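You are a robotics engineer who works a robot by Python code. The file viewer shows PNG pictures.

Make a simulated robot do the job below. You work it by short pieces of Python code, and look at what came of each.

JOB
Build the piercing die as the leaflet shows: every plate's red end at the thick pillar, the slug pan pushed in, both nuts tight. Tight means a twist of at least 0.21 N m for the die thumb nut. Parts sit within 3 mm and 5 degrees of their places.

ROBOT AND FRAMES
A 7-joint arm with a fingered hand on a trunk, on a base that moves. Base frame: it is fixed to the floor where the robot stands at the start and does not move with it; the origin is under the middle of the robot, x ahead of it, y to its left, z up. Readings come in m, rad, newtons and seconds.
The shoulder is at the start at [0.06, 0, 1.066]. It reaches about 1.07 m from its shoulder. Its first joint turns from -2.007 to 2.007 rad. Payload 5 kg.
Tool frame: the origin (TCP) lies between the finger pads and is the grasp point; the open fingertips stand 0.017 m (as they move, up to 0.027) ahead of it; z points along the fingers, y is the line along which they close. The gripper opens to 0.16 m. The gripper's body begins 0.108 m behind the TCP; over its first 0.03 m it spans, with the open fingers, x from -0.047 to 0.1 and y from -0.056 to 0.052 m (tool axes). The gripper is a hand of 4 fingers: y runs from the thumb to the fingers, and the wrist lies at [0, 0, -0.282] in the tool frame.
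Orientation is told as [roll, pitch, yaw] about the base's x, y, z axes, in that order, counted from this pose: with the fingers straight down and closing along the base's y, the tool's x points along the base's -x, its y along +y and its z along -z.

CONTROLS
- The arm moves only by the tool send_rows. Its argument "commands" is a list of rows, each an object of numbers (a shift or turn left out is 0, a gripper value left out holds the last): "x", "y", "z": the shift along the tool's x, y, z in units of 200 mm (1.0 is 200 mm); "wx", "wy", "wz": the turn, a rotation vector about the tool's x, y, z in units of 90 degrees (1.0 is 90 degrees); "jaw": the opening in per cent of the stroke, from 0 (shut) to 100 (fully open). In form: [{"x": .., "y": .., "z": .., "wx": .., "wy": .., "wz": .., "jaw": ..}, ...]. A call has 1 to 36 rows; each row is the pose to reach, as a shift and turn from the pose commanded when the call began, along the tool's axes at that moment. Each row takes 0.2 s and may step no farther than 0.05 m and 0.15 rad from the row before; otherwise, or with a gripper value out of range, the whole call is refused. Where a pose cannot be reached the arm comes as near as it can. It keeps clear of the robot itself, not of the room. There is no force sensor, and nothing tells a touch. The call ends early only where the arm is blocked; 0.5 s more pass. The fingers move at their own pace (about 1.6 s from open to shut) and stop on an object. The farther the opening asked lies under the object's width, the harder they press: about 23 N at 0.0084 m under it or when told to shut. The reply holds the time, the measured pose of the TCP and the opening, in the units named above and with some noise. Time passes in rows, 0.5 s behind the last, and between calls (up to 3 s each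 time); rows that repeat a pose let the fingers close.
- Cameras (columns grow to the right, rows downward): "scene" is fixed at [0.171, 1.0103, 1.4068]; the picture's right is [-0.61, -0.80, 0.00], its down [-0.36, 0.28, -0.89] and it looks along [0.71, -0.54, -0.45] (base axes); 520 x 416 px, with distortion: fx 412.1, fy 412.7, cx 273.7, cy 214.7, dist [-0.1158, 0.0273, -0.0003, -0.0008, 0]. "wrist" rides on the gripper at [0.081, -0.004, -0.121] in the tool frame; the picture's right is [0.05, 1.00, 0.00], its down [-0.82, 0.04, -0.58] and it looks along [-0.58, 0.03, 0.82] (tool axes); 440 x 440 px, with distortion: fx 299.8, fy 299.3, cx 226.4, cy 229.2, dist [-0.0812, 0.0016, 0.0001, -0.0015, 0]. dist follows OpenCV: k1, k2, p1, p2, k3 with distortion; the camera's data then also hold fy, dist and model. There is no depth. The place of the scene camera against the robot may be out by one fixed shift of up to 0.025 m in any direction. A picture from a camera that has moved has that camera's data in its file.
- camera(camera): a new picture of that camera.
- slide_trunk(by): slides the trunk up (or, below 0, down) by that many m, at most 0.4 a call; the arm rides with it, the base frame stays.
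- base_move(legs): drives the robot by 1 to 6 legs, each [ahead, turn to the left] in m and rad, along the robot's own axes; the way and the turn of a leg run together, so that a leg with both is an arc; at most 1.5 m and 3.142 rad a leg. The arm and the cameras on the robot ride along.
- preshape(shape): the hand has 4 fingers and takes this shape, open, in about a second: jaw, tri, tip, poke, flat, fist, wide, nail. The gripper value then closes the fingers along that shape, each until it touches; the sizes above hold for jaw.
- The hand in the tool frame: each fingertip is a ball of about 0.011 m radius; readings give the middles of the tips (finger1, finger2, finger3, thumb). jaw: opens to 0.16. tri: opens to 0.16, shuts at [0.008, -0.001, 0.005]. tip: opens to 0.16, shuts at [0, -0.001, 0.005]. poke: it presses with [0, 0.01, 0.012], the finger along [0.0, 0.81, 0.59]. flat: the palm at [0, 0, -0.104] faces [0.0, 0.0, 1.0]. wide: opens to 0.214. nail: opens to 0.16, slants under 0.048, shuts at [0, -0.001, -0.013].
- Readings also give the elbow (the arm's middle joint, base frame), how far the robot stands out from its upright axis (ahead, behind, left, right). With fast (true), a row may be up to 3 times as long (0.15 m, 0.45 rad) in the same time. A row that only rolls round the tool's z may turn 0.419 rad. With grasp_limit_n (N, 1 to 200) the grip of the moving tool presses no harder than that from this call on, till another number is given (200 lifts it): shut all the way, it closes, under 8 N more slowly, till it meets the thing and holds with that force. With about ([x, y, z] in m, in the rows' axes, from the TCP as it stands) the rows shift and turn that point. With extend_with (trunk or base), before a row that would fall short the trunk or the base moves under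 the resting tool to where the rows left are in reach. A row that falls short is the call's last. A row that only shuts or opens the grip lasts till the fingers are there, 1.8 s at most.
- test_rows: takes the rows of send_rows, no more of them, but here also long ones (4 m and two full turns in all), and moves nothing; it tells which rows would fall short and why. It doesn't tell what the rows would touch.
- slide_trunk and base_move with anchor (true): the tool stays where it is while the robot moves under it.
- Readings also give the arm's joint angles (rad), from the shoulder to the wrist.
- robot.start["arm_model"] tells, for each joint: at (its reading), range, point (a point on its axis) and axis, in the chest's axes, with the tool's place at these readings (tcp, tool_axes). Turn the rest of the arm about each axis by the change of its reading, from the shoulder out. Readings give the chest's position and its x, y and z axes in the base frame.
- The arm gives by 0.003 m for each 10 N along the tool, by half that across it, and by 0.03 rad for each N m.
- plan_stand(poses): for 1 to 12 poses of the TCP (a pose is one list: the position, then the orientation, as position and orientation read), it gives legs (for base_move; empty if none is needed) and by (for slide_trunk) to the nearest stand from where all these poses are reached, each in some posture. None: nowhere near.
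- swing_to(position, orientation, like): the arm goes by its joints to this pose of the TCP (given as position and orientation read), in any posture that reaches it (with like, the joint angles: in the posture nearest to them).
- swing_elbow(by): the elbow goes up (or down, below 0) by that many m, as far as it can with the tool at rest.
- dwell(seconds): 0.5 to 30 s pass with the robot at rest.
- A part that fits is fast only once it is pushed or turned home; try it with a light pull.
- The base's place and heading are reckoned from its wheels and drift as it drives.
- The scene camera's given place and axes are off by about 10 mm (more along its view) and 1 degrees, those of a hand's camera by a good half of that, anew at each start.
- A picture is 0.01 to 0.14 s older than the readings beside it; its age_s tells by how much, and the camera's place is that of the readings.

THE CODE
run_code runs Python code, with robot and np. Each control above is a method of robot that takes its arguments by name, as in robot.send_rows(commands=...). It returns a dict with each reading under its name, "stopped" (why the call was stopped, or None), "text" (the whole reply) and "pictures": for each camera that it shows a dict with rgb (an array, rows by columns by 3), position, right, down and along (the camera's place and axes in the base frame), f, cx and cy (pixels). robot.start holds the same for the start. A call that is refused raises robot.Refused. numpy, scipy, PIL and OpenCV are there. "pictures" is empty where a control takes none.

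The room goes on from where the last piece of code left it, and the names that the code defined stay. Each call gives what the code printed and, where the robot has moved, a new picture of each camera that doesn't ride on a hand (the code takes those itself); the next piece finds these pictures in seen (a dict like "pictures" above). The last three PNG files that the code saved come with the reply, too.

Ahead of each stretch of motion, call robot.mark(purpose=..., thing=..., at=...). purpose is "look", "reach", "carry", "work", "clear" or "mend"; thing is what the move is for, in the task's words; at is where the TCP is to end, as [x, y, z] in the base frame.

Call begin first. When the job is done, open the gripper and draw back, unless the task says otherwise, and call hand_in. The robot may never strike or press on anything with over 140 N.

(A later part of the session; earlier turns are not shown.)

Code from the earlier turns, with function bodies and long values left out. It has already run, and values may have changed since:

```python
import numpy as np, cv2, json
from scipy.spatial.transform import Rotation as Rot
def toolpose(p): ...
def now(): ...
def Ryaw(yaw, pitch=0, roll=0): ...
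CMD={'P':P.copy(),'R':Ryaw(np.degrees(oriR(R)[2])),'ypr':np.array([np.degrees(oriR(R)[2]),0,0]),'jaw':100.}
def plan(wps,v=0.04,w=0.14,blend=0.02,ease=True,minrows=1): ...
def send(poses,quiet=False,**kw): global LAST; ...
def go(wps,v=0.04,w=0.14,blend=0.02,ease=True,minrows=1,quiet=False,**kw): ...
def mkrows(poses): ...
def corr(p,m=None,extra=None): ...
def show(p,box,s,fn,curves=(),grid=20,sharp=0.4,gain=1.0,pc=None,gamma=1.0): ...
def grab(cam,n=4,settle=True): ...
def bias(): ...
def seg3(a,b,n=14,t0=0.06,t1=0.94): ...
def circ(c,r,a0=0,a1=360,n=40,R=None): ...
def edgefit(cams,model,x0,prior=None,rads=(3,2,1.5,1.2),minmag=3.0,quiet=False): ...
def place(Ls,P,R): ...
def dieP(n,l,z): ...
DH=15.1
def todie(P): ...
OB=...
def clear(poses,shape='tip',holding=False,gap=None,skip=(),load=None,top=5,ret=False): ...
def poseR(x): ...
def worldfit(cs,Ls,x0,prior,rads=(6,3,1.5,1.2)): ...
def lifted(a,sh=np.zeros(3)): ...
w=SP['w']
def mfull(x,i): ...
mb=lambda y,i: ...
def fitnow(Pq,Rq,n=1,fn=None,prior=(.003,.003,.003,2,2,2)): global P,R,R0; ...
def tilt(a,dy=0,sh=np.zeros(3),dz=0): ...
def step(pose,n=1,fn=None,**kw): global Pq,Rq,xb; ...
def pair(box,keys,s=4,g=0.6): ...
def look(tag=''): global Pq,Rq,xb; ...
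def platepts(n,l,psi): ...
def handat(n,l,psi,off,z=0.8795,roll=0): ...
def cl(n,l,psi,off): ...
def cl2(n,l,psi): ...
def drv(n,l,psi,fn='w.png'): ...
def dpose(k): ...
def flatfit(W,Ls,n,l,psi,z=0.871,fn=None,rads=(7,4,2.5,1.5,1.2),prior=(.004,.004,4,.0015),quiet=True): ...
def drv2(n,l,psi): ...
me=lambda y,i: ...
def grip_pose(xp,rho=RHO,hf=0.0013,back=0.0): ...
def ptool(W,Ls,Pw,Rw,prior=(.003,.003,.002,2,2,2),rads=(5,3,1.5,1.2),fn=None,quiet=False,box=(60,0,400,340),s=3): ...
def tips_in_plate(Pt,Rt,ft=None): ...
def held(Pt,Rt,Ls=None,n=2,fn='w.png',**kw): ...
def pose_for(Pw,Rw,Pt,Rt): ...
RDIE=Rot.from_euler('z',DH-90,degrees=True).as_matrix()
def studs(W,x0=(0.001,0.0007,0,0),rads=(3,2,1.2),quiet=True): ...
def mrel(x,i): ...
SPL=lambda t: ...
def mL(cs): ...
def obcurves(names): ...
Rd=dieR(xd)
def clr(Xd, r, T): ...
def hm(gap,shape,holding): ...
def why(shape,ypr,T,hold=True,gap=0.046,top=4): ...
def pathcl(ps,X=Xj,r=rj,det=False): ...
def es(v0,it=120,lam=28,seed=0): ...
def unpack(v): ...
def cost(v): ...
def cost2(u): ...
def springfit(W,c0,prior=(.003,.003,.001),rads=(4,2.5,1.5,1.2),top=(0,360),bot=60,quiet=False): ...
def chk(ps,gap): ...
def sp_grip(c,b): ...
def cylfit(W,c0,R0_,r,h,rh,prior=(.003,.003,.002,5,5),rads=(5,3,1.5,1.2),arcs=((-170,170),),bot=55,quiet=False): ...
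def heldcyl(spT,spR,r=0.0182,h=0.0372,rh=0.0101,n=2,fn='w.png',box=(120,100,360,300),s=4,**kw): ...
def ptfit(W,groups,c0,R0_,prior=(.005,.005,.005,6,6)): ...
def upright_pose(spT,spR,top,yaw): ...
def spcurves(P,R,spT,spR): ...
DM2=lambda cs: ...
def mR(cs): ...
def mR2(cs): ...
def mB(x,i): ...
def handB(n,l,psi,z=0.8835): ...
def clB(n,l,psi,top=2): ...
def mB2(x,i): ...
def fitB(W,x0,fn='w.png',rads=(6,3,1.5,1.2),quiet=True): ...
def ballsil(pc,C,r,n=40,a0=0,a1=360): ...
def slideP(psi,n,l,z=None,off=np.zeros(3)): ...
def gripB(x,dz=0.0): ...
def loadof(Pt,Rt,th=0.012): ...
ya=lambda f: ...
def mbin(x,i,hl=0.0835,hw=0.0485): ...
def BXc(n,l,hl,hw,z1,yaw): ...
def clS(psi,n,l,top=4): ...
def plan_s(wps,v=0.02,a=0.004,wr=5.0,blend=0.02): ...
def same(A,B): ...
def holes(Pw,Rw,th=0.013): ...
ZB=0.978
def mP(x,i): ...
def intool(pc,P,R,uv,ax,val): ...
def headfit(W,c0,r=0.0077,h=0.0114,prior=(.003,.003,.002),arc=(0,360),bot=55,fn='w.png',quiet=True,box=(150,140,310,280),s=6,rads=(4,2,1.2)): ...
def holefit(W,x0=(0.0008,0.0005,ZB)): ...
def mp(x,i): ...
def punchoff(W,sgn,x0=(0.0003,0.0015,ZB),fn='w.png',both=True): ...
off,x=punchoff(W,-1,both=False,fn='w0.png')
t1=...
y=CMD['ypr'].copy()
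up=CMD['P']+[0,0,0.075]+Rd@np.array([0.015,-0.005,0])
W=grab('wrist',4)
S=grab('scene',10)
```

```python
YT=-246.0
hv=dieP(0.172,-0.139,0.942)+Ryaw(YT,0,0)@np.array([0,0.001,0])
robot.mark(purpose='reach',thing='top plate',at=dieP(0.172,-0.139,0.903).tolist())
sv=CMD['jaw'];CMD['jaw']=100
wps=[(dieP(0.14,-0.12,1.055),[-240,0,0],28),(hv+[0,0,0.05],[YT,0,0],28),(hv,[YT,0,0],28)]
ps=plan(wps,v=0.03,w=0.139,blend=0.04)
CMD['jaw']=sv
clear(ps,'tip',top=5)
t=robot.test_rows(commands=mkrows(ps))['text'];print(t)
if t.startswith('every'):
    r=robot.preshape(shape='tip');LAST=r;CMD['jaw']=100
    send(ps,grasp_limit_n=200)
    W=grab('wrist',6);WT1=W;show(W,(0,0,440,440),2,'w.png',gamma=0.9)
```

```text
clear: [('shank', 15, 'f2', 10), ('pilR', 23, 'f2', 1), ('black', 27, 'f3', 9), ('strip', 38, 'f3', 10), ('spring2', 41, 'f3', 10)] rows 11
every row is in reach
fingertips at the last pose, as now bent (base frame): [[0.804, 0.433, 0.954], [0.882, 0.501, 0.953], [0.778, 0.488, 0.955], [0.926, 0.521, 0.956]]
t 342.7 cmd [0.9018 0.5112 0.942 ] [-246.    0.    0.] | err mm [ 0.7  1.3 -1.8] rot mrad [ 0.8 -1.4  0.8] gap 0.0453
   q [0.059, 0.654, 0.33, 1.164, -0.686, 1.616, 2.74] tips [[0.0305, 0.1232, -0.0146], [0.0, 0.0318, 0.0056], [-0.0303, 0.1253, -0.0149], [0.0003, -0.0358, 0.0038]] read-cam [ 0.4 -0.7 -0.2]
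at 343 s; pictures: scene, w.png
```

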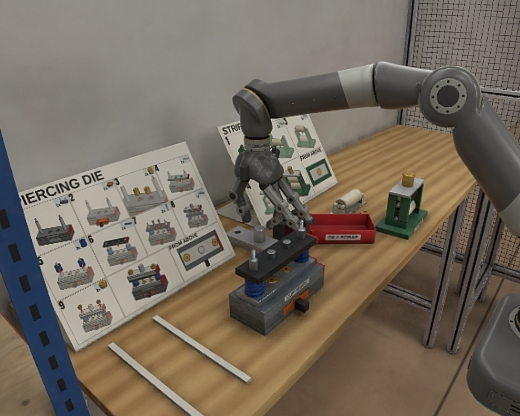

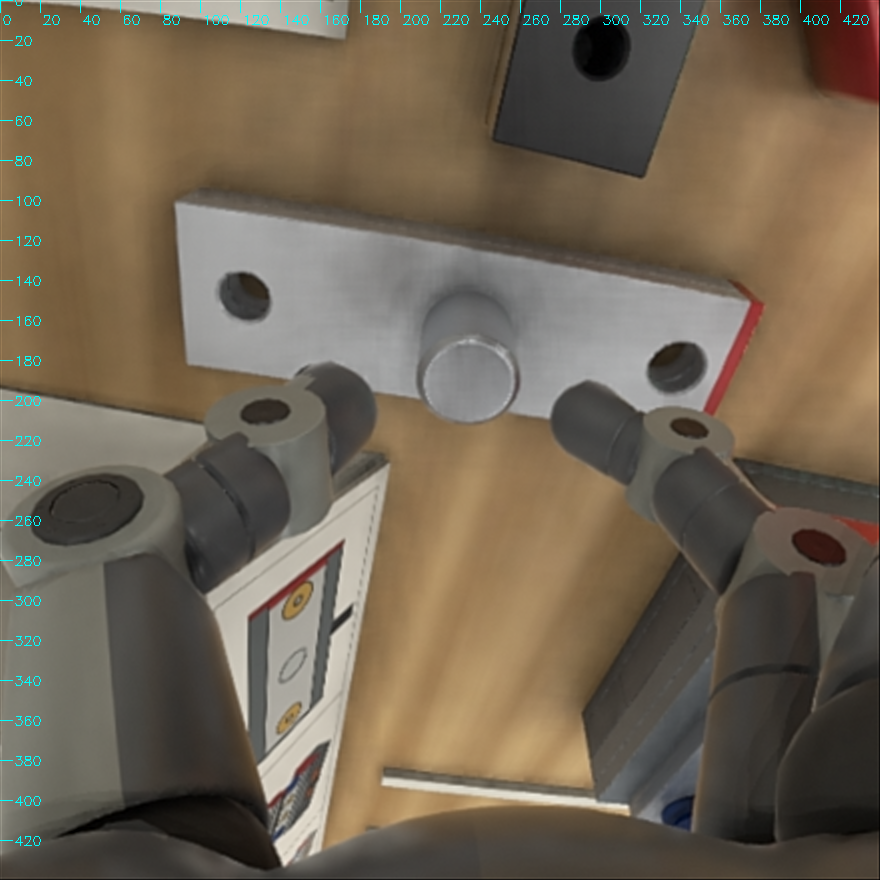

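```python
pc=corr(WT1)
def LTf(rs=0.0138,hs=0.034,th=0.019):
    # plate frame: x to the red end, origin at the top face's centre; camera side is y<0 or >0 (set by SIDE)
    return [seg3([-0.088,SIDE*w,0],[0.085,SIDE*w,0],24),seg3([-0.088,-SIDE*w,0],[-0.06,-SIDE*w,0],8),seg3([-0.0938,-0.022,0],[-0.0938,0.022,0],10),
            circ([0.0735,0,0],0.0105,n=28),circ([-0.0735,0,0],0.009,n=28),circ([0,0,hs],rs,n=36)]
Rw=Rot.from_euler('z',DH+180+2.1,degrees=True).as_matrix();Pw=dieP(0.173,-0.139,0.879)
SIDE=np.sign((pc['position']-Pw)@Rw[:,1]);print(SIDE)
def m(x,i):
    R_=Rw@Rot.from_euler('z',x[3],degrees=True).as_matrix()
    return place(LTf(x[4],x[5])+[seg3([-0.085,SIDE*w,-x[6]],[0.085,SIDE*w,-x[6]],24)],Pw+x[:3],R_)
x=edgefit([pc],m,[0,0,0,0,0.014,0.034,0.019],prior=(.004,.004,.003,2,.002,.005,.004),rads=(6,4,2,1.2))
show(WT1,(70,70,400,240),4,'w.png',m(x,0),gamma=1.0)
Pw=Pw+x[:3];Rw=Rw@Rot.from_euler('z',x[3],degrees=True).as_matrix();RS,HS,TH=x[4:7]
P,R=toolpose(WT1);print(todie(Pw),R.T@(Pw-P))
```

```text
1.0
fit [-0.0013 -0.0006  0.0033  0.2687  0.013   0.035   0.0122] sd [0.     0.0001 0.0001 0.0395 0.     0.0002 0.0003]
  med res px [(24, 0.07), (8, 0.15), (10, 0.1), (26, 0.5), (17, 0.37), (36, 0.02), (24, 0.05)]
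[ 0.1716 -0.1392  0.8823] [0.001  0.0007 0.0579]
at 343 s; pictures: w.png
```

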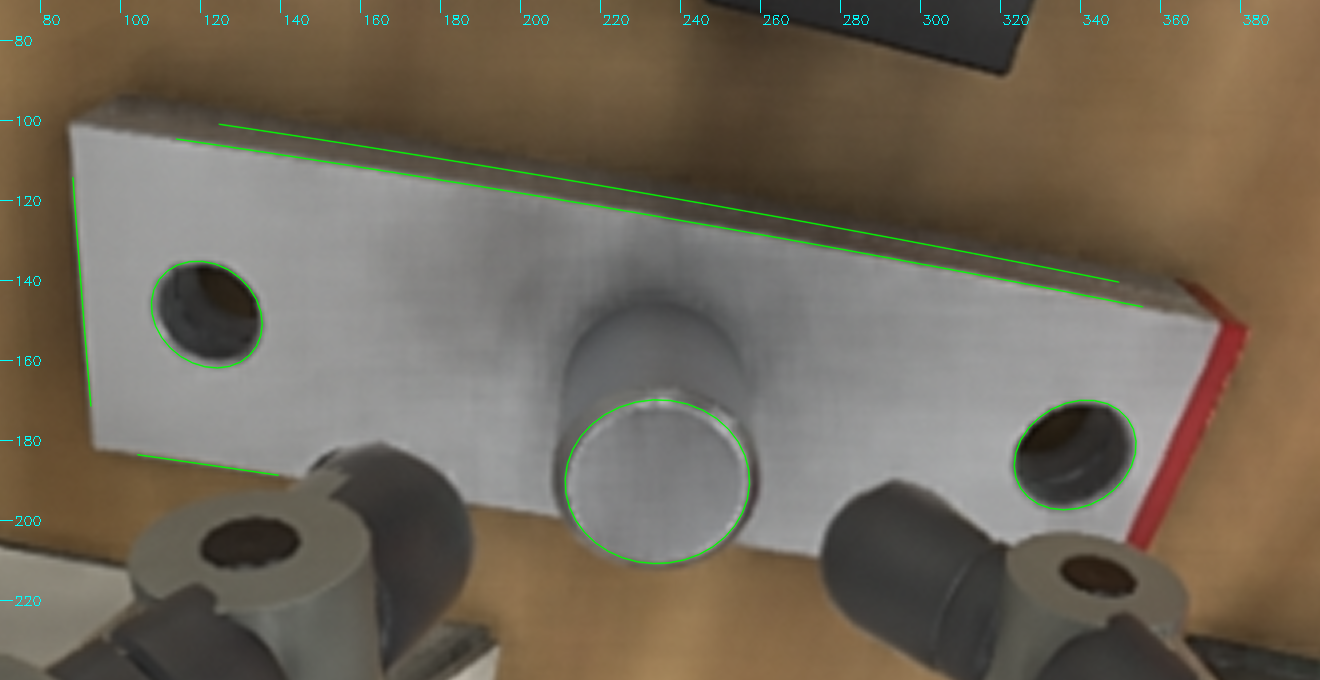

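```python
P,R=now()
tg=CMD['P']+R@np.array([0.0010,0.0015,0.0345])
go([(tg,None,None)],v=0.012)
W=grab('wrist',4)
LT=[seg3([-0.088,w,0],[0.085,w,0],24),seg3([-0.0938,-0.005,0],[-0.0938,0.022,0],8),circ([0.0735,0,0],0.0102,n=28),circ([-0.0735,0,0],0.0088,n=28),circ([0,0,HS],RS,n=36)]
Pw,Rw,Pt,Rt=ptool(W,LT,Pw,Rw,prior=(.003,.003,.003,0.3,0.3,2),fn='w.png',box=(20,80,440,300),s=3)
print(np.round(todie(Pw),4),np.round(Pt,4),tips_in_plate(Pt,Rt))
```

```text
t 343.9 cmd [0.9009 0.5097 0.9075] [-246.    0.    0.] | err mm [ 0.3  3.1 -1.3] rot mrad [ 2.7 -1.6  0.6] gap 0.0455
   q [0.063, 0.667, 0.325, 1.229, -0.651, 1.517, 2.786] tips [[0.03, 0.1224, -0.0137], [0.0, 0.0318, 0.0056], [-0.0303, 0.1253, -0.0149], [0.0003, -0.0358, 0.0038]] read-cam [ 0.7 -1.3  0.9]
fit [ 0.0001  0.0009 -0.0006 -0.0422 -0.0287 -0.0801] sd [0.     0.0001 0.0001 0.1365 0.0628 0.0461]
  med res px [(24, 0.08), (8, -0.01), (19, -0.03), (25, -0.16), (35, 0.23)]
[ 0.1719 -0.1384  0.8816] [ 0.0011 -0.0008  0.0246] [[119.2  43.   37.9]
 [ 32.6   2.7  18.9]
 [129.  -16.6  39.2]
 [-34.6  -4.9  20.9]]
at 344 s; pictures: scene, w.png
```

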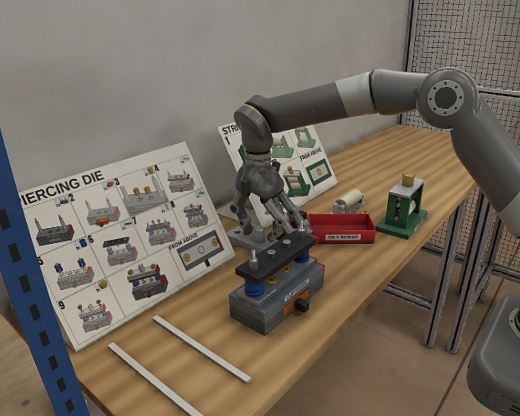

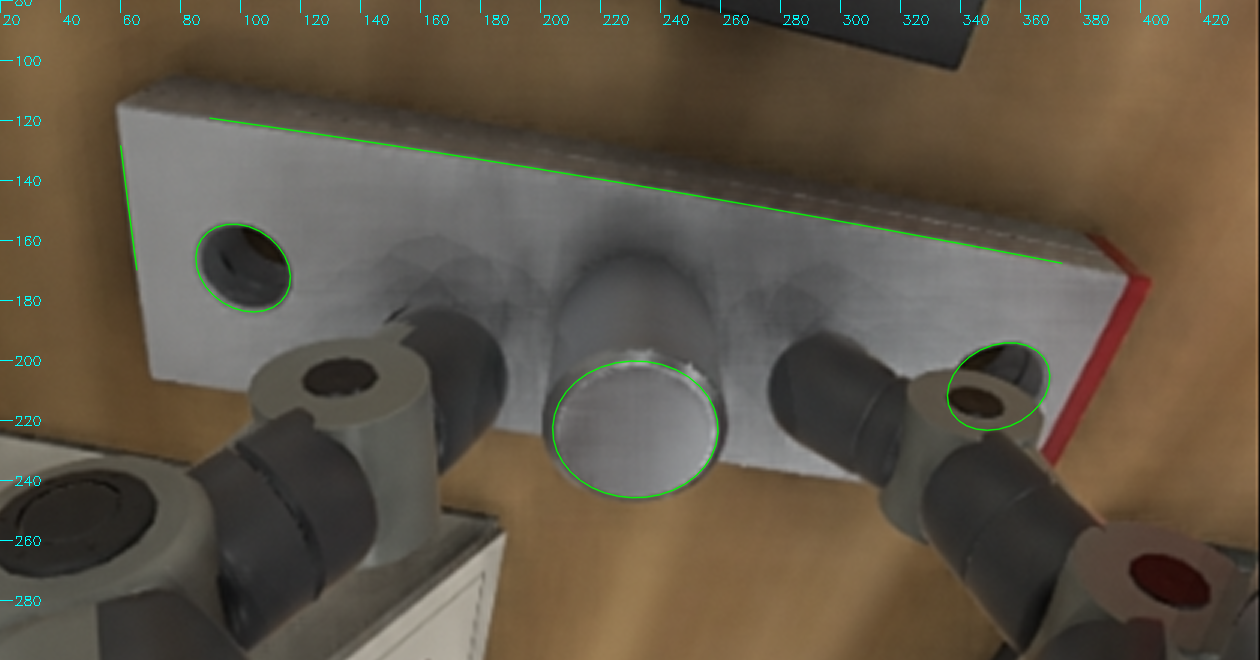

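```python
P,R=now()
tg=CMD['P']+R@np.array([0.0006,0,0]);y=CMD['ypr'].copy()
send([(tg,y,28.0)]+[(tg,y,0)]*4,grasp_limit_n=200)
W,Pw,Rw,Pt,Rt=held(Pt,Rt,LT,n=3,box=(20,80,440,300),s=3,prior=(.003,.003,.002,1,1,2));print(Pt)
```

```text
t 347.0 cmd [0.9011 0.5091 0.9075] [-246.    0.    0.] | err mm [-0.2  1.  -1.6] rot mrad [2.1 1.7 1.8] gap 0.0262
   q [0.066, 0.665, 0.325, 1.232, -0.649, 1.517, 2.784] tips [[0.0294, 0.0998, 0.0022], [0.0005, 0.0202, 0.006], [-0.03, 0.0952, 0.0037], [-0.0001, -0.0261, 0.0028]] read-cam [1.1 0.  1.5]
fit [ 0.0003  0.0008 -0.0001  0.5731  0.4253 -0.4114] sd [0.     0.0001 0.0001 0.1686 0.0772 0.0508]
  med res px [(24, 0.07), (8, 0.18), (23, 0.25), (19, -0.17), (36, 0.2)]
world [ 0.1713 -0.1402  0.8812] tilt deg [-0.22  0.5 ] tips [[96.8, 41.4, 22.5], [21.4, 2.9, 18.8], [99.6, -18.2, 21.7], [-24.5, -3.4, 21.9]]
[ 0.0005 -0.0014  0.0248]
at 347 s; pictures: scene, w.png
```

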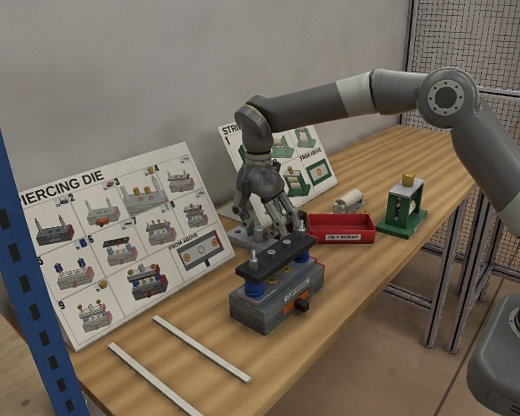

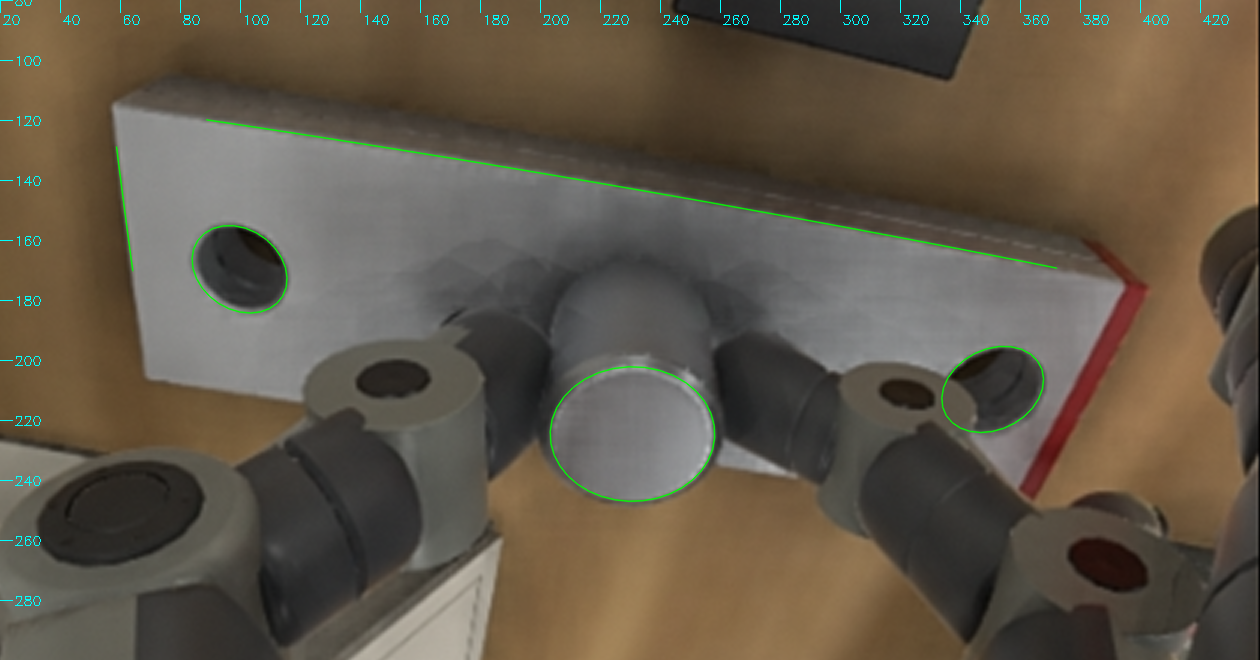

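```python
robot.mark(purpose='carry',thing='top plate',at=dieP(0,0,1.025).tolist())
P0=CMD['P'].copy();y=CMD['ypr'].copy();WT2=W;Pt0=Pt.copy()
send([(P0+[0,0,d],y,0) for d in(0.002,0.006,0.018,0.021)])
W,Pw,Rw,Pt,Rt=held(Pt,Rt,LT,n=3,box=(20,80,440,300),s=3,prior=(.003,.003,.005,3,3,3),rads=(7,5,3,1.5,1.2));print(Pt,Pt-Pt0)
```

```text
t 348.3 cmd [0.9011 0.5091 0.9285] [-246.    0.    0.] | err mm [ 0.9  0.3 -1.5] rot mrad [1.7 0.3 1.1] gap 0.0259
   q [0.077, 0.654, 0.347, 1.194, -0.684, 1.583, 2.758] tips [[0.0296, 0.0962, 0.0039], [0.0005, 0.0202, 0.006], [-0.03, 0.0952, 0.0037], [-0.0001, -0.0261, 0.0028]] read-cam [ 1.4 -0.6  0.9]
fit [ 0.0001 -0.0002 -0.0001  0.1643  0.1563 -0.0653] sd [0.     0.0001 0.0001 0.1646 0.0688 0.0547]
  med res px [(24, 0.03), (8, 0.1), (22, 0.18), (24, 0.15), (35, 0.19)]
world [ 0.1723 -0.1413  0.9022] tilt deg [-0.45  0.7 ] tips [[93.2, 41.0, 21.0], [21.4, 2.7, 19.0], [99.6, -18.2, 22.1], [-24.5, -3.6, 21.9]]
[ 0.0008 -0.0015  0.0248] [ 0.0002 -0.      0.0001]
at 348 s; pictures: scene, w.png
```

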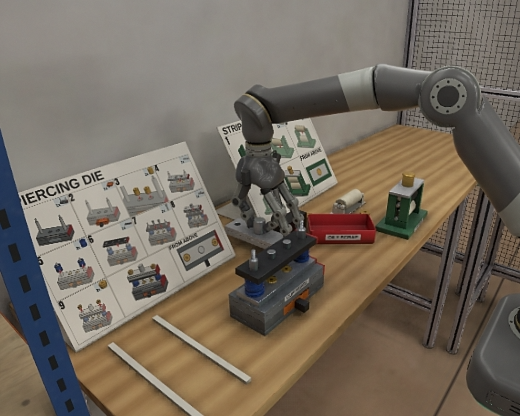

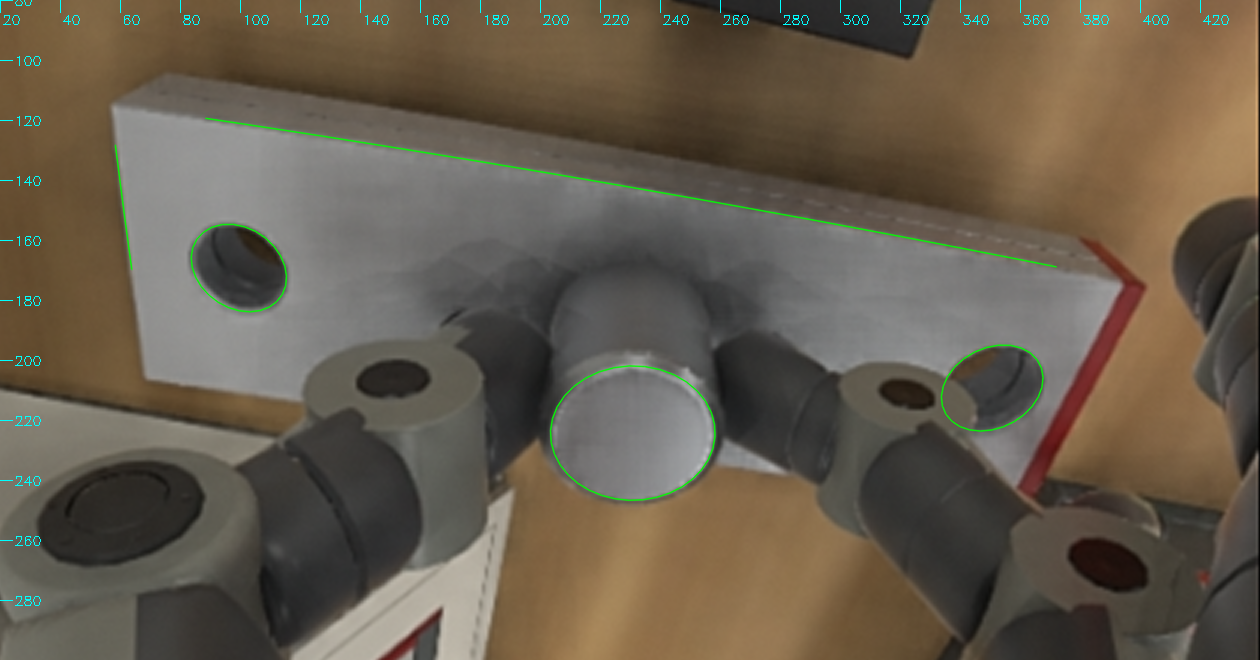

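```python
def loadT(Pt,Rt):
    X=np.array([[x,y,-0.011] for x in np.linspace(-0.085,0.085,15) for y in(-0.018,0,0.018)])
    return (Pt+X@Rt.T,np.full(len(X),0.0135))
Ph,yh=pose_for(dieP(0.0005,0.001,1.050),RDIE,Pt,Rt)
if yh[0]>0: yh[0]-=360
print(todie(Ph),yh)
y0=CMD['ypr'].copy();ya=lambda f: y0+(yh-y0)*f
wps=[(dieP(0.165,-0.138,0.985),ya(0.02),None),(dieP(0.135,-0.10,1.04),ya(0.3),None)]
ps=plan_s(wps,v=0.018,a=0.004,blend=0.03)
clear(ps,'tip',holding=True,gap=0.026,skip=('top','shank'),load=loadT(Pt,Rt),top=6)
t=robot.test_rows(commands=mkrows(ps))['text'];print(t)
o=clear(ps,'tip',holding=True,gap=0.026,skip=('top','shank'),load=loadT(Pt,Rt),top=1,ret=True)
if t.startswith('every') and o[0][1][0]>0.012:
    send(ps)
    W,Pw,Rw,Pt,Rt=held(Pt,Rt,LT,n=3,box=(0,0,440,440),s=2,prior=(.003,.003,.005,3,3,3),rads=(7,5,3,1.5,1.2));print(Pt,Pt-Pt0)
```

```text
[ 0.0003 -0.0004  1.0748] [-157.7764    0.8604    0.3147]
clear: [('leaf1', 10, 'load', 6), ('bench', 22, 'load', 0), ('holder', 26, 'load', 0), ('black', 28, 'f3', 3), ('die', 29, 'f3c', 0), ('strip', 34, 'f3', 0)] rows 12
every row is in reach
fingertips at the last pose, as now bent (base frame): [[0.82, 0.446, 1.036], [0.845, 0.524, 1.034], [0.774, 0.485, 1.037], [0.875, 0.559, 1.037]]
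at 348 s; pictures: scene
```

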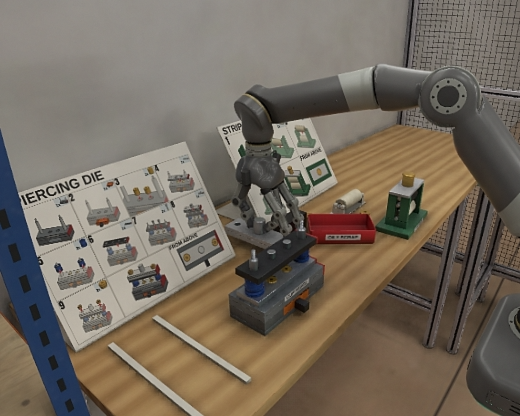

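```python
wps=[(dieP(0.164,-0.142,0.995),ya(0.0),None),(dieP(0.130,-0.128,1.06),ya(0.25),None)]
ps=plan_s(wps,v=0.018,a=0.004,blend=0.03)
clear(ps,'tip',holding=True,gap=0.026,skip=('top','shank'),load=loadT(Pt,Rt),top=6)
o=clear(ps,'tip',holding=True,gap=0.026,skip=('top','shank'),load=loadT(Pt,Rt),top=1,ret=True)
if o[0][1][0]>0.015:
    send(ps)
    W,Pw,Rw,Pt,Rt=held(Pt,Rt,LT,n=3,box=(0,0,440,440),s=2,prior=(.003,.003,.005,3,3,3),rads=(7,5,3,1.5,1.2));print(Pt,Pt-Pt0)
```

```text
clear: [('bench', 23, 'load', 0), ('holder', 26, 'load', 1), ('black', 28, 'f3', 3), ('leaf1', 29, 'load', 6), ('die', 29, 'f3c', 0), ('strip', 34, 'f3', 0)] rows 12
t 351.1 cmd [0.8593 0.5112 1.06  ] [-223.9441    0.2151    0.0787] | err mm [ 1.2 -0.6  1.2] rot mrad [ 2.2  2.2 -2.2] gap 0.0259
   q [0.059, 0.52, 0.361, 1.07, -0.796, 1.927, 2.22] tips [[0.0296, 0.0962, 0.0039], [0.0005, 0.0202, 0.006], [-0.03, 0.0952, 0.0037], [-0.0001, -0.0261, 0.0028]] read-cam [ 0.9 -1.6 -0.4]
fit [-0.0005  0.0008 -0.0012 -0.2842  0.4423 -0.5152] sd [0.     0.0001 0.0001 0.1373 0.0565 0.046 ]
  med res px [(23, 0.02), (8, -0.07), (23, 0.0), (24, -0.21), (36, -0.26)]
world [ 0.1322 -0.1278  1.0351] tilt deg [-0.74 -0.16] tips [[92.8, 42.7, 23.2], [21.3, 3.7, 20.4], [99.7, -16.5, 24.0], [-24.5, -3.0, 22.9]]
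[-0.0001 -0.0017  0.0261] [-0.0006 -0.0003  0.0013]
at 351 s; pictures: scene, w.png
```

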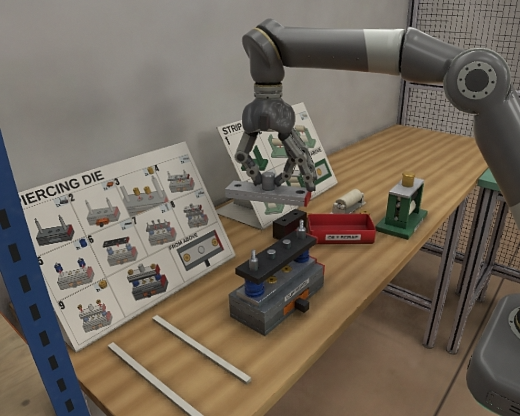

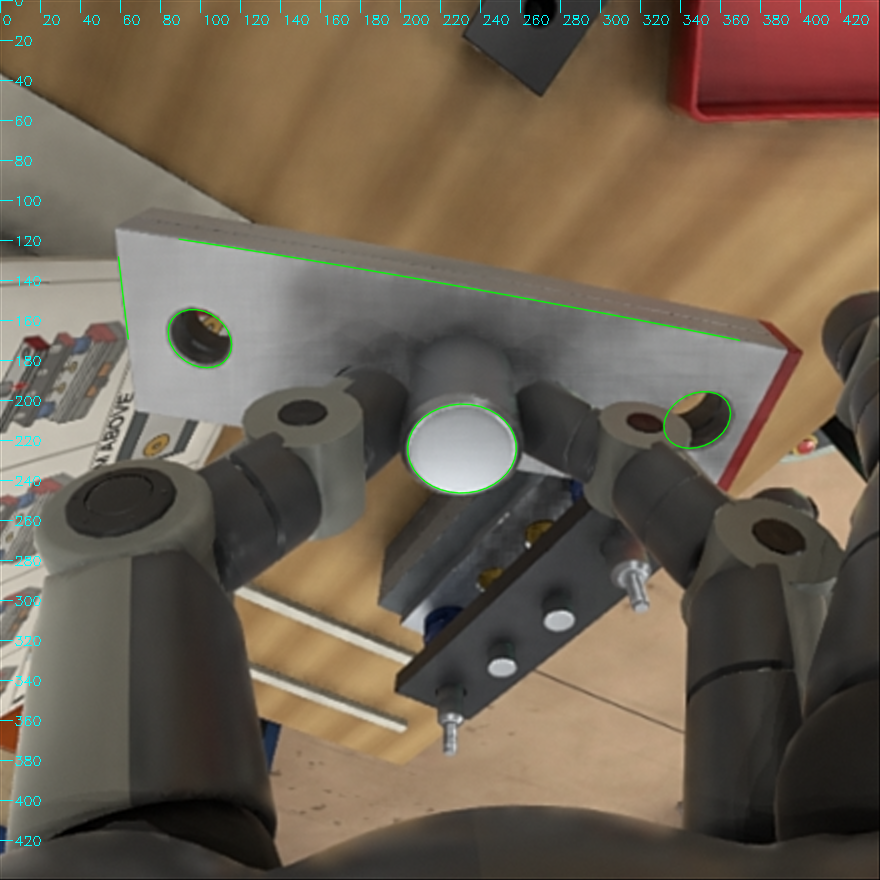

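```python
xs,cs=studs(W,rads=(4,3,2,1.2));print(xs)
Ph,yh=pose_for(dieP(0.0005,0.0008,1.047),RDIE,Pt,Rt)
if yh[0]>0: yh[0]-=360
print(todie(Ph),yh)
y0=CMD['ypr'].copy();ya=lambda f: y0+(yh-y0)*f
wps=[(dieP(0.085,-0.07,1.088),ya(0.45),None),(dieP(0.008,-0.004,1.09),ya(0.98),None),(Ph,yh,None)]
ps=plan_s(wps,v=0.02,a=0.004,blend=0.02)
clear(ps,'tip',holding=True,gap=0.026,skip=('top','shank'),load=loadT(Pt,Rt),top=5)
o=clear(ps[:-4],'tip',holding=True,gap=0.026,skip=('top','shank'),load=loadT(Pt,Rt),top=1,ret=True);print(o)
t=robot.test_rows(commands=mkrows(ps))['text'];print(t)
if t.startswith('every') and o[0][1][0]>0.012:
    send(ps)
    W,Pw,Rw,Pt,Rt=held(Pt,Rt,LT,n=4,box=(0,0,440,330),s=2.8,prior=(.003,.003,.005,3,3,3),rads=(7,5,3,1.5,1.2));print(Pt,Pt-Pt0);print(holes(Pw,Rw,0.022))
    S=grab('scene',10);show(S,(225,190,325,290),9,'s.png',gamma=0.7)
```

```text
[-0.0058  0.007   0.0024 -0.0065]
[ 0.0011 -0.0005  1.0731] [-157.2685    0.6375    0.7909]
clear: [('pilR', 6, 'load', 16), ('pilL', 6, 'load', 16), ('punchL', 32, 'load', 16), ('punchR', 32, 'load', 16), ('black', 44, 'load', 16)] rows 17
[('pilR', (np.float64(0.022452576067124662), 'load', 10))]
every row is in reach
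fingertips at the last pose, as now bent (base frame): [[0.768, 0.523, 1.071], [0.711, 0.582, 1.068], [0.712, 0.501, 1.071], [0.693, 0.624, 1.07]]
t 354.8 cmd [0.7016 0.6008 1.0731] [-157.2685    0.6375    0.7909] | err mm [-0.4  0.5 -0.5] rot mrad [ 0.6  5.9 -2.6] gap 0.0253
   q [0.038, 0.291, 0.618, 1.407, -0.75, 1.831, 1.421] tips [[0.0302, 0.0947, 0.0052], [0.0005, 0.0202, 0.006], [-0.03, 0.0952, 0.0037], [-0.0001, -0.0261, 0.0028]] read-cam [ 1.3 -1.4  1.5]
fit [ 0.0003  0.0002 -0.0001  1.947   0.6433 -0.44  ] sd [0.0001 0.     0.0001 0.1242 0.0622 0.0552]
  med res px [(21, 0.09), (8, 0.1), (23, 0.28), (24, 0.39), (35, 0.12)]
world [0.0005 0.0016 1.0464] tilt deg [-1.63 -0.74] tips [[90.7, 44.2, 21.5], [21.2, 4.2, 20.6], [99.6, -15.2, 25.8], [-24.7, -2.8, 22.9]]
[ 0.0002 -0.0018  0.0262] [-0.0003 -0.0003  0.0014]
[[-0.0002 -0.0719  1.0454]
 [ 0.0004 -0.0716  1.0234]
 [ 0.0013  0.0751  1.0474]
 [ 0.0019  0.0753  1.0254]]
at 355 s; pictures: scene, w.png, s.png
```

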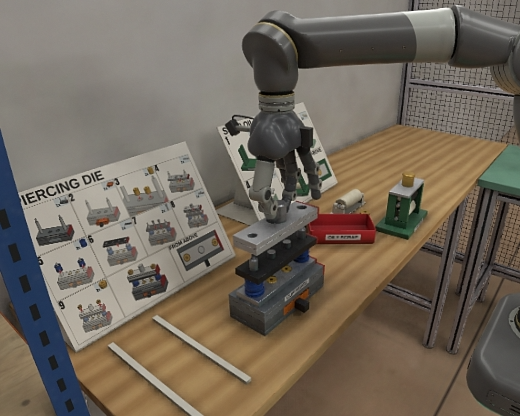

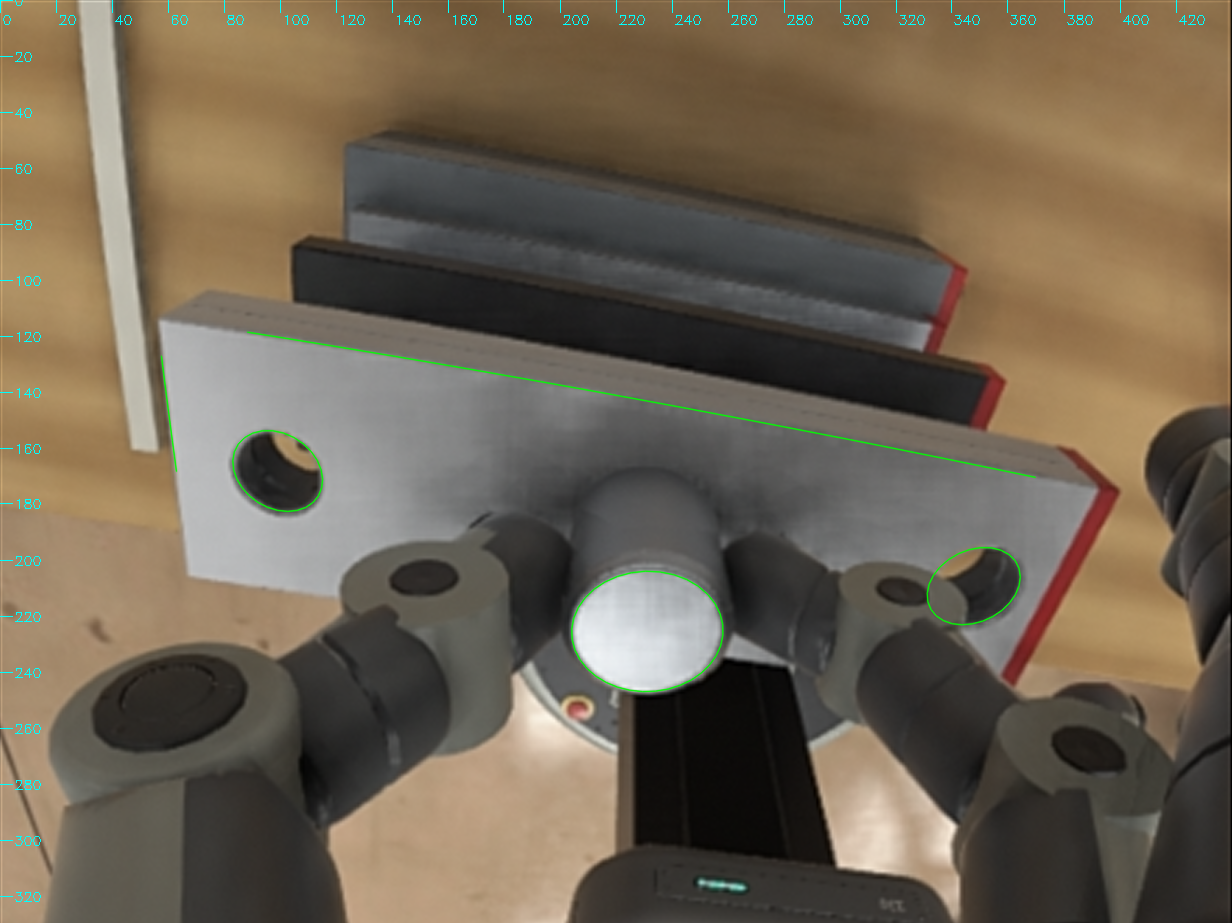

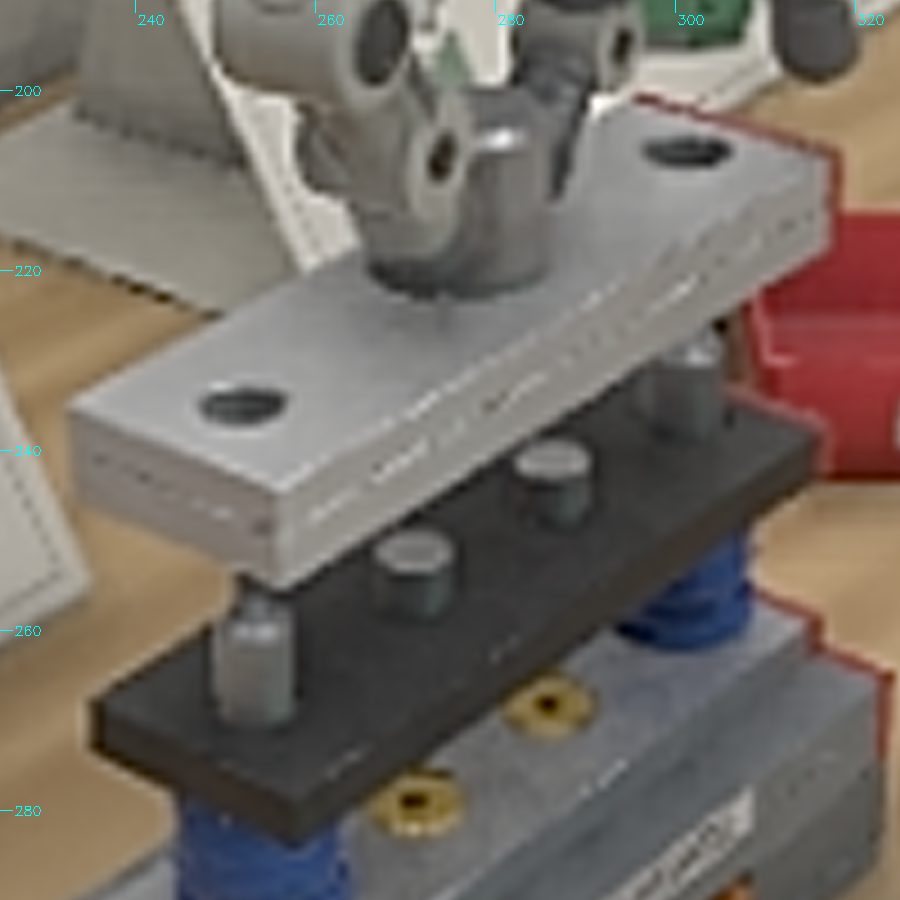

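```python
def blackfit(W):
    def m(x,i):
        Ls=[seg3([-0.085,w,0],[0.085,w,0],24),seg3([-0.0938,w-0.002,0],[-0.0938,w-0.011,0],6)]
        return place(Ls,dieP(x[0],x[1],ZB),RDIE@Rot.from_euler('z',x[2],degrees=True).as_matrix())
    x=edgefit([corr(W)],m,[0,0.001,0],prior=(.003,.003,1),rads=(3,2,1.2),quiet=True);return x,m(x,0)
xk,ck=blackfit(W);print(xk)
b=bias();P,R=now();Rerr=R@CMD['R'].T
Ph,yh=pose_for(dieP(0.0004,0.001,1.0245),RDIE,Pt,Rt)
if yh[0]>0: yh[0]-=360
print(todie(Ph),yh,b)
yh=CMD['ypr']+(yh-CMD['ypr'])*[1,0.7,0.7]
tg=Ph-0.5*b
send(plan_s([(tg+[0,0,0.016],yh,None),(tg,yh,None)],v=0.007,a=0.0025,blend=0.002))
W,Pw,Rw,Pt,Rt=held(Pt,Rt,LT,n=4,fn=None,prior=(.003,.003,.005,3,3,3),rads=(5,3,1.5,1.2));print(Pt-Pt0);print(holes(Pw,Rw,0.022))
xk,ck=blackfit(W);print(xk)
show(W,(40,60,420,260),3.4,'w.png',place(LT,Pw,Rw)+ck+studs(W,rads=(0.5,))[1])
S=grab('scene',10);show(S,(225,190,325,290),9,'s.png',gamma=0.7)
```

```text
[ 0.0007  0.0012 -0.0934]
[ 0.0015 -0.0001  1.0507] [-156.828     2.6555    1.1545] [-0.0004  0.0005 -0.0005]
t 356.3 cmd [0.7021 0.601  1.051 ] [-156.828     2.0501    1.0454] | err mm [ 0.9  1.9 -0.1] rot mrad [ 2.9  1.6 -1.7] gap 0.0249
   q [0.063, 0.319, 0.654, 1.433, -0.754, 1.799, 1.443] tips [[0.0302, 0.0947, 0.0052], [0.0005, 0.0202, 0.006], [-0.03, 0.0952, 0.0037], [-0.0001, -0.0261, 0.0028]] read-cam [ 1.1 -2.   3. ]
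fit [ 0.0001  0.0001 -0.0001  0.2768  0.2378 -0.0698] sd [0.0001 0.     0.0001 0.1236 0.0582 0.0513]
  med res px [(23, 0.08), (8, -0.17), (23, 0.19), (27, 0.41), (35, 0.08)]
world [0.0022 0.0026 1.0246] tilt deg [-0.82 -0.61] tips [[90.7, 44.3, 21.7], [21.2, 4.3, 20.7], [99.6, -15.1, 26.4], [-24.6, -2.8, 22.9]]
[-0.0002 -0.0004  0.0015]
[[ 0.002  -0.0709  1.0238]
 [ 0.0023 -0.0707  1.0018]
 [ 0.0024  0.0761  1.0254]
 [ 0.0027  0.0763  1.0034]]
[ 0.0015  0.0019 -0.0818]
at 356 s; pictures: scene, w.png, s.png
```

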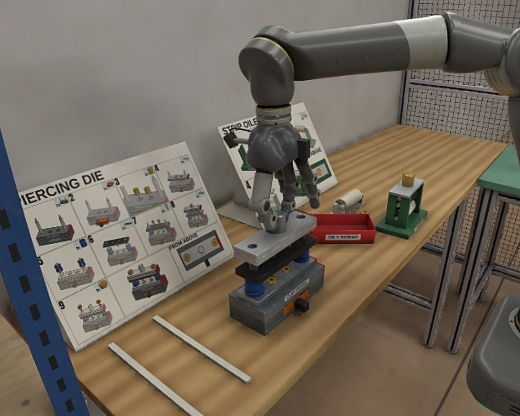

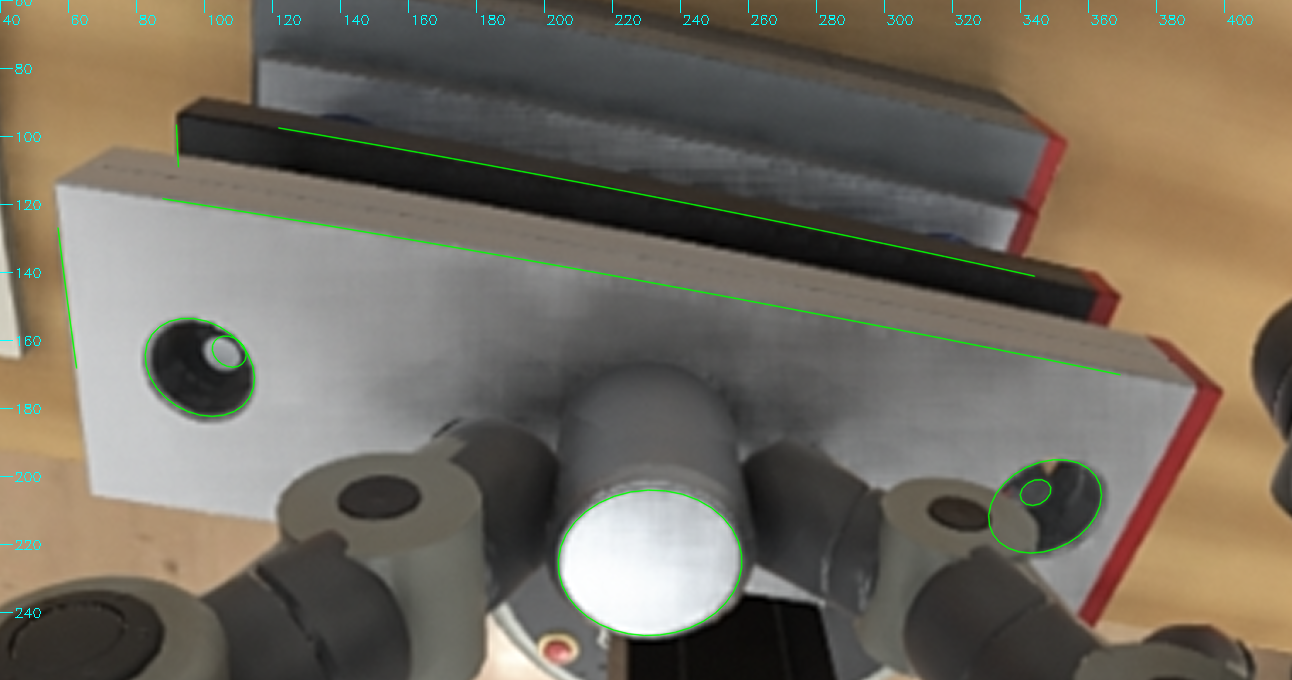

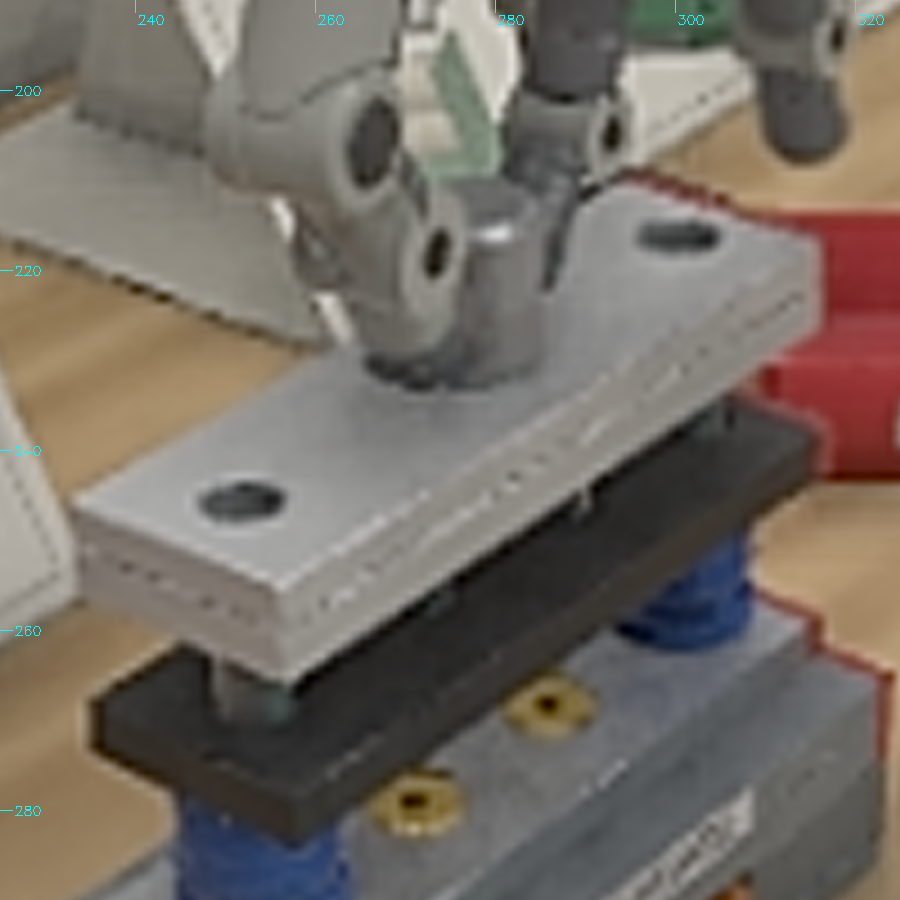

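```python
t1=CMD['P']+Rd@np.array([-0.0007,-0.0007,-0.001])
send(plan_s([(t1,CMD['ypr']+[0,0.3,0.3],None),(t1+[0,0,-0.0155],CMD['ypr']+[0,0.3,0.3],None)],v=0.005,a=0.002,blend=0.001))
W,Pw,Rw,Pt,Rt=held(Pt,Rt,LT,n=4,fn=None,prior=(.003,.003,.005,3,3,3),rads=(5,3,1.5,1.2));print(Pt-Pt0);print(holes(Pw,Rw,0.022))
xk,ck=blackfit(W);print(xk)
show(W,(40,60,420,260),3.4,'w.png',place(LT,Pw,Rw)+ck)
S=grab('scene',10);show(S,(225,190,325,290),9,'s.png',gamma=0.7)
```

```text
t 357.6 cmd [0.7016 0.6001 1.0345] [-156.828     2.3501    1.3454] | err mm [ 0.3  0.1 -0.4] rot mrad [ 1.2  2.9 -2.1] gap 0.0253
   q [0.065, 0.323, 0.649, 1.473, -0.737, 1.754, 1.468] tips [[0.0302, 0.0947, 0.0052], [0.0005, 0.0202, 0.006], [-0.03, 0.0952, 0.0037], [-0.0001, -0.0261, 0.0028]] read-cam [ 0.2 -1.3  1. ]
fit [ 0.0007  0.0002  0.0005  1.049   0.1958 -0.0765] sd [0.0001 0.     0.0001 0.1281 0.0698 0.0576]
  med res px [(24, -0.06), (8, -0.17), (21, -0.0), (25, -0.07), (35, 0.11)]
world [0.0011 0.0001 1.0082] tilt deg [-1.52 -0.39] tips [[90.6, 44.0, 20.8], [21.2, 3.9, 20.3], [99.6, -15.2, 26.5], [-24.7, -3.2, 22.4]]
[ 0.0006 -0.0003  0.001 ]
[[ 0.0007 -0.0734  1.0077]
 [ 0.0013 -0.0732  0.9857]
 [ 0.0014  0.0736  1.0087]
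 [ 0.002   0.0738  0.9867]]
[ 0.0012  0.0005 -0.0998]
at 358 s; pictures: scene, w.png, s.png
```

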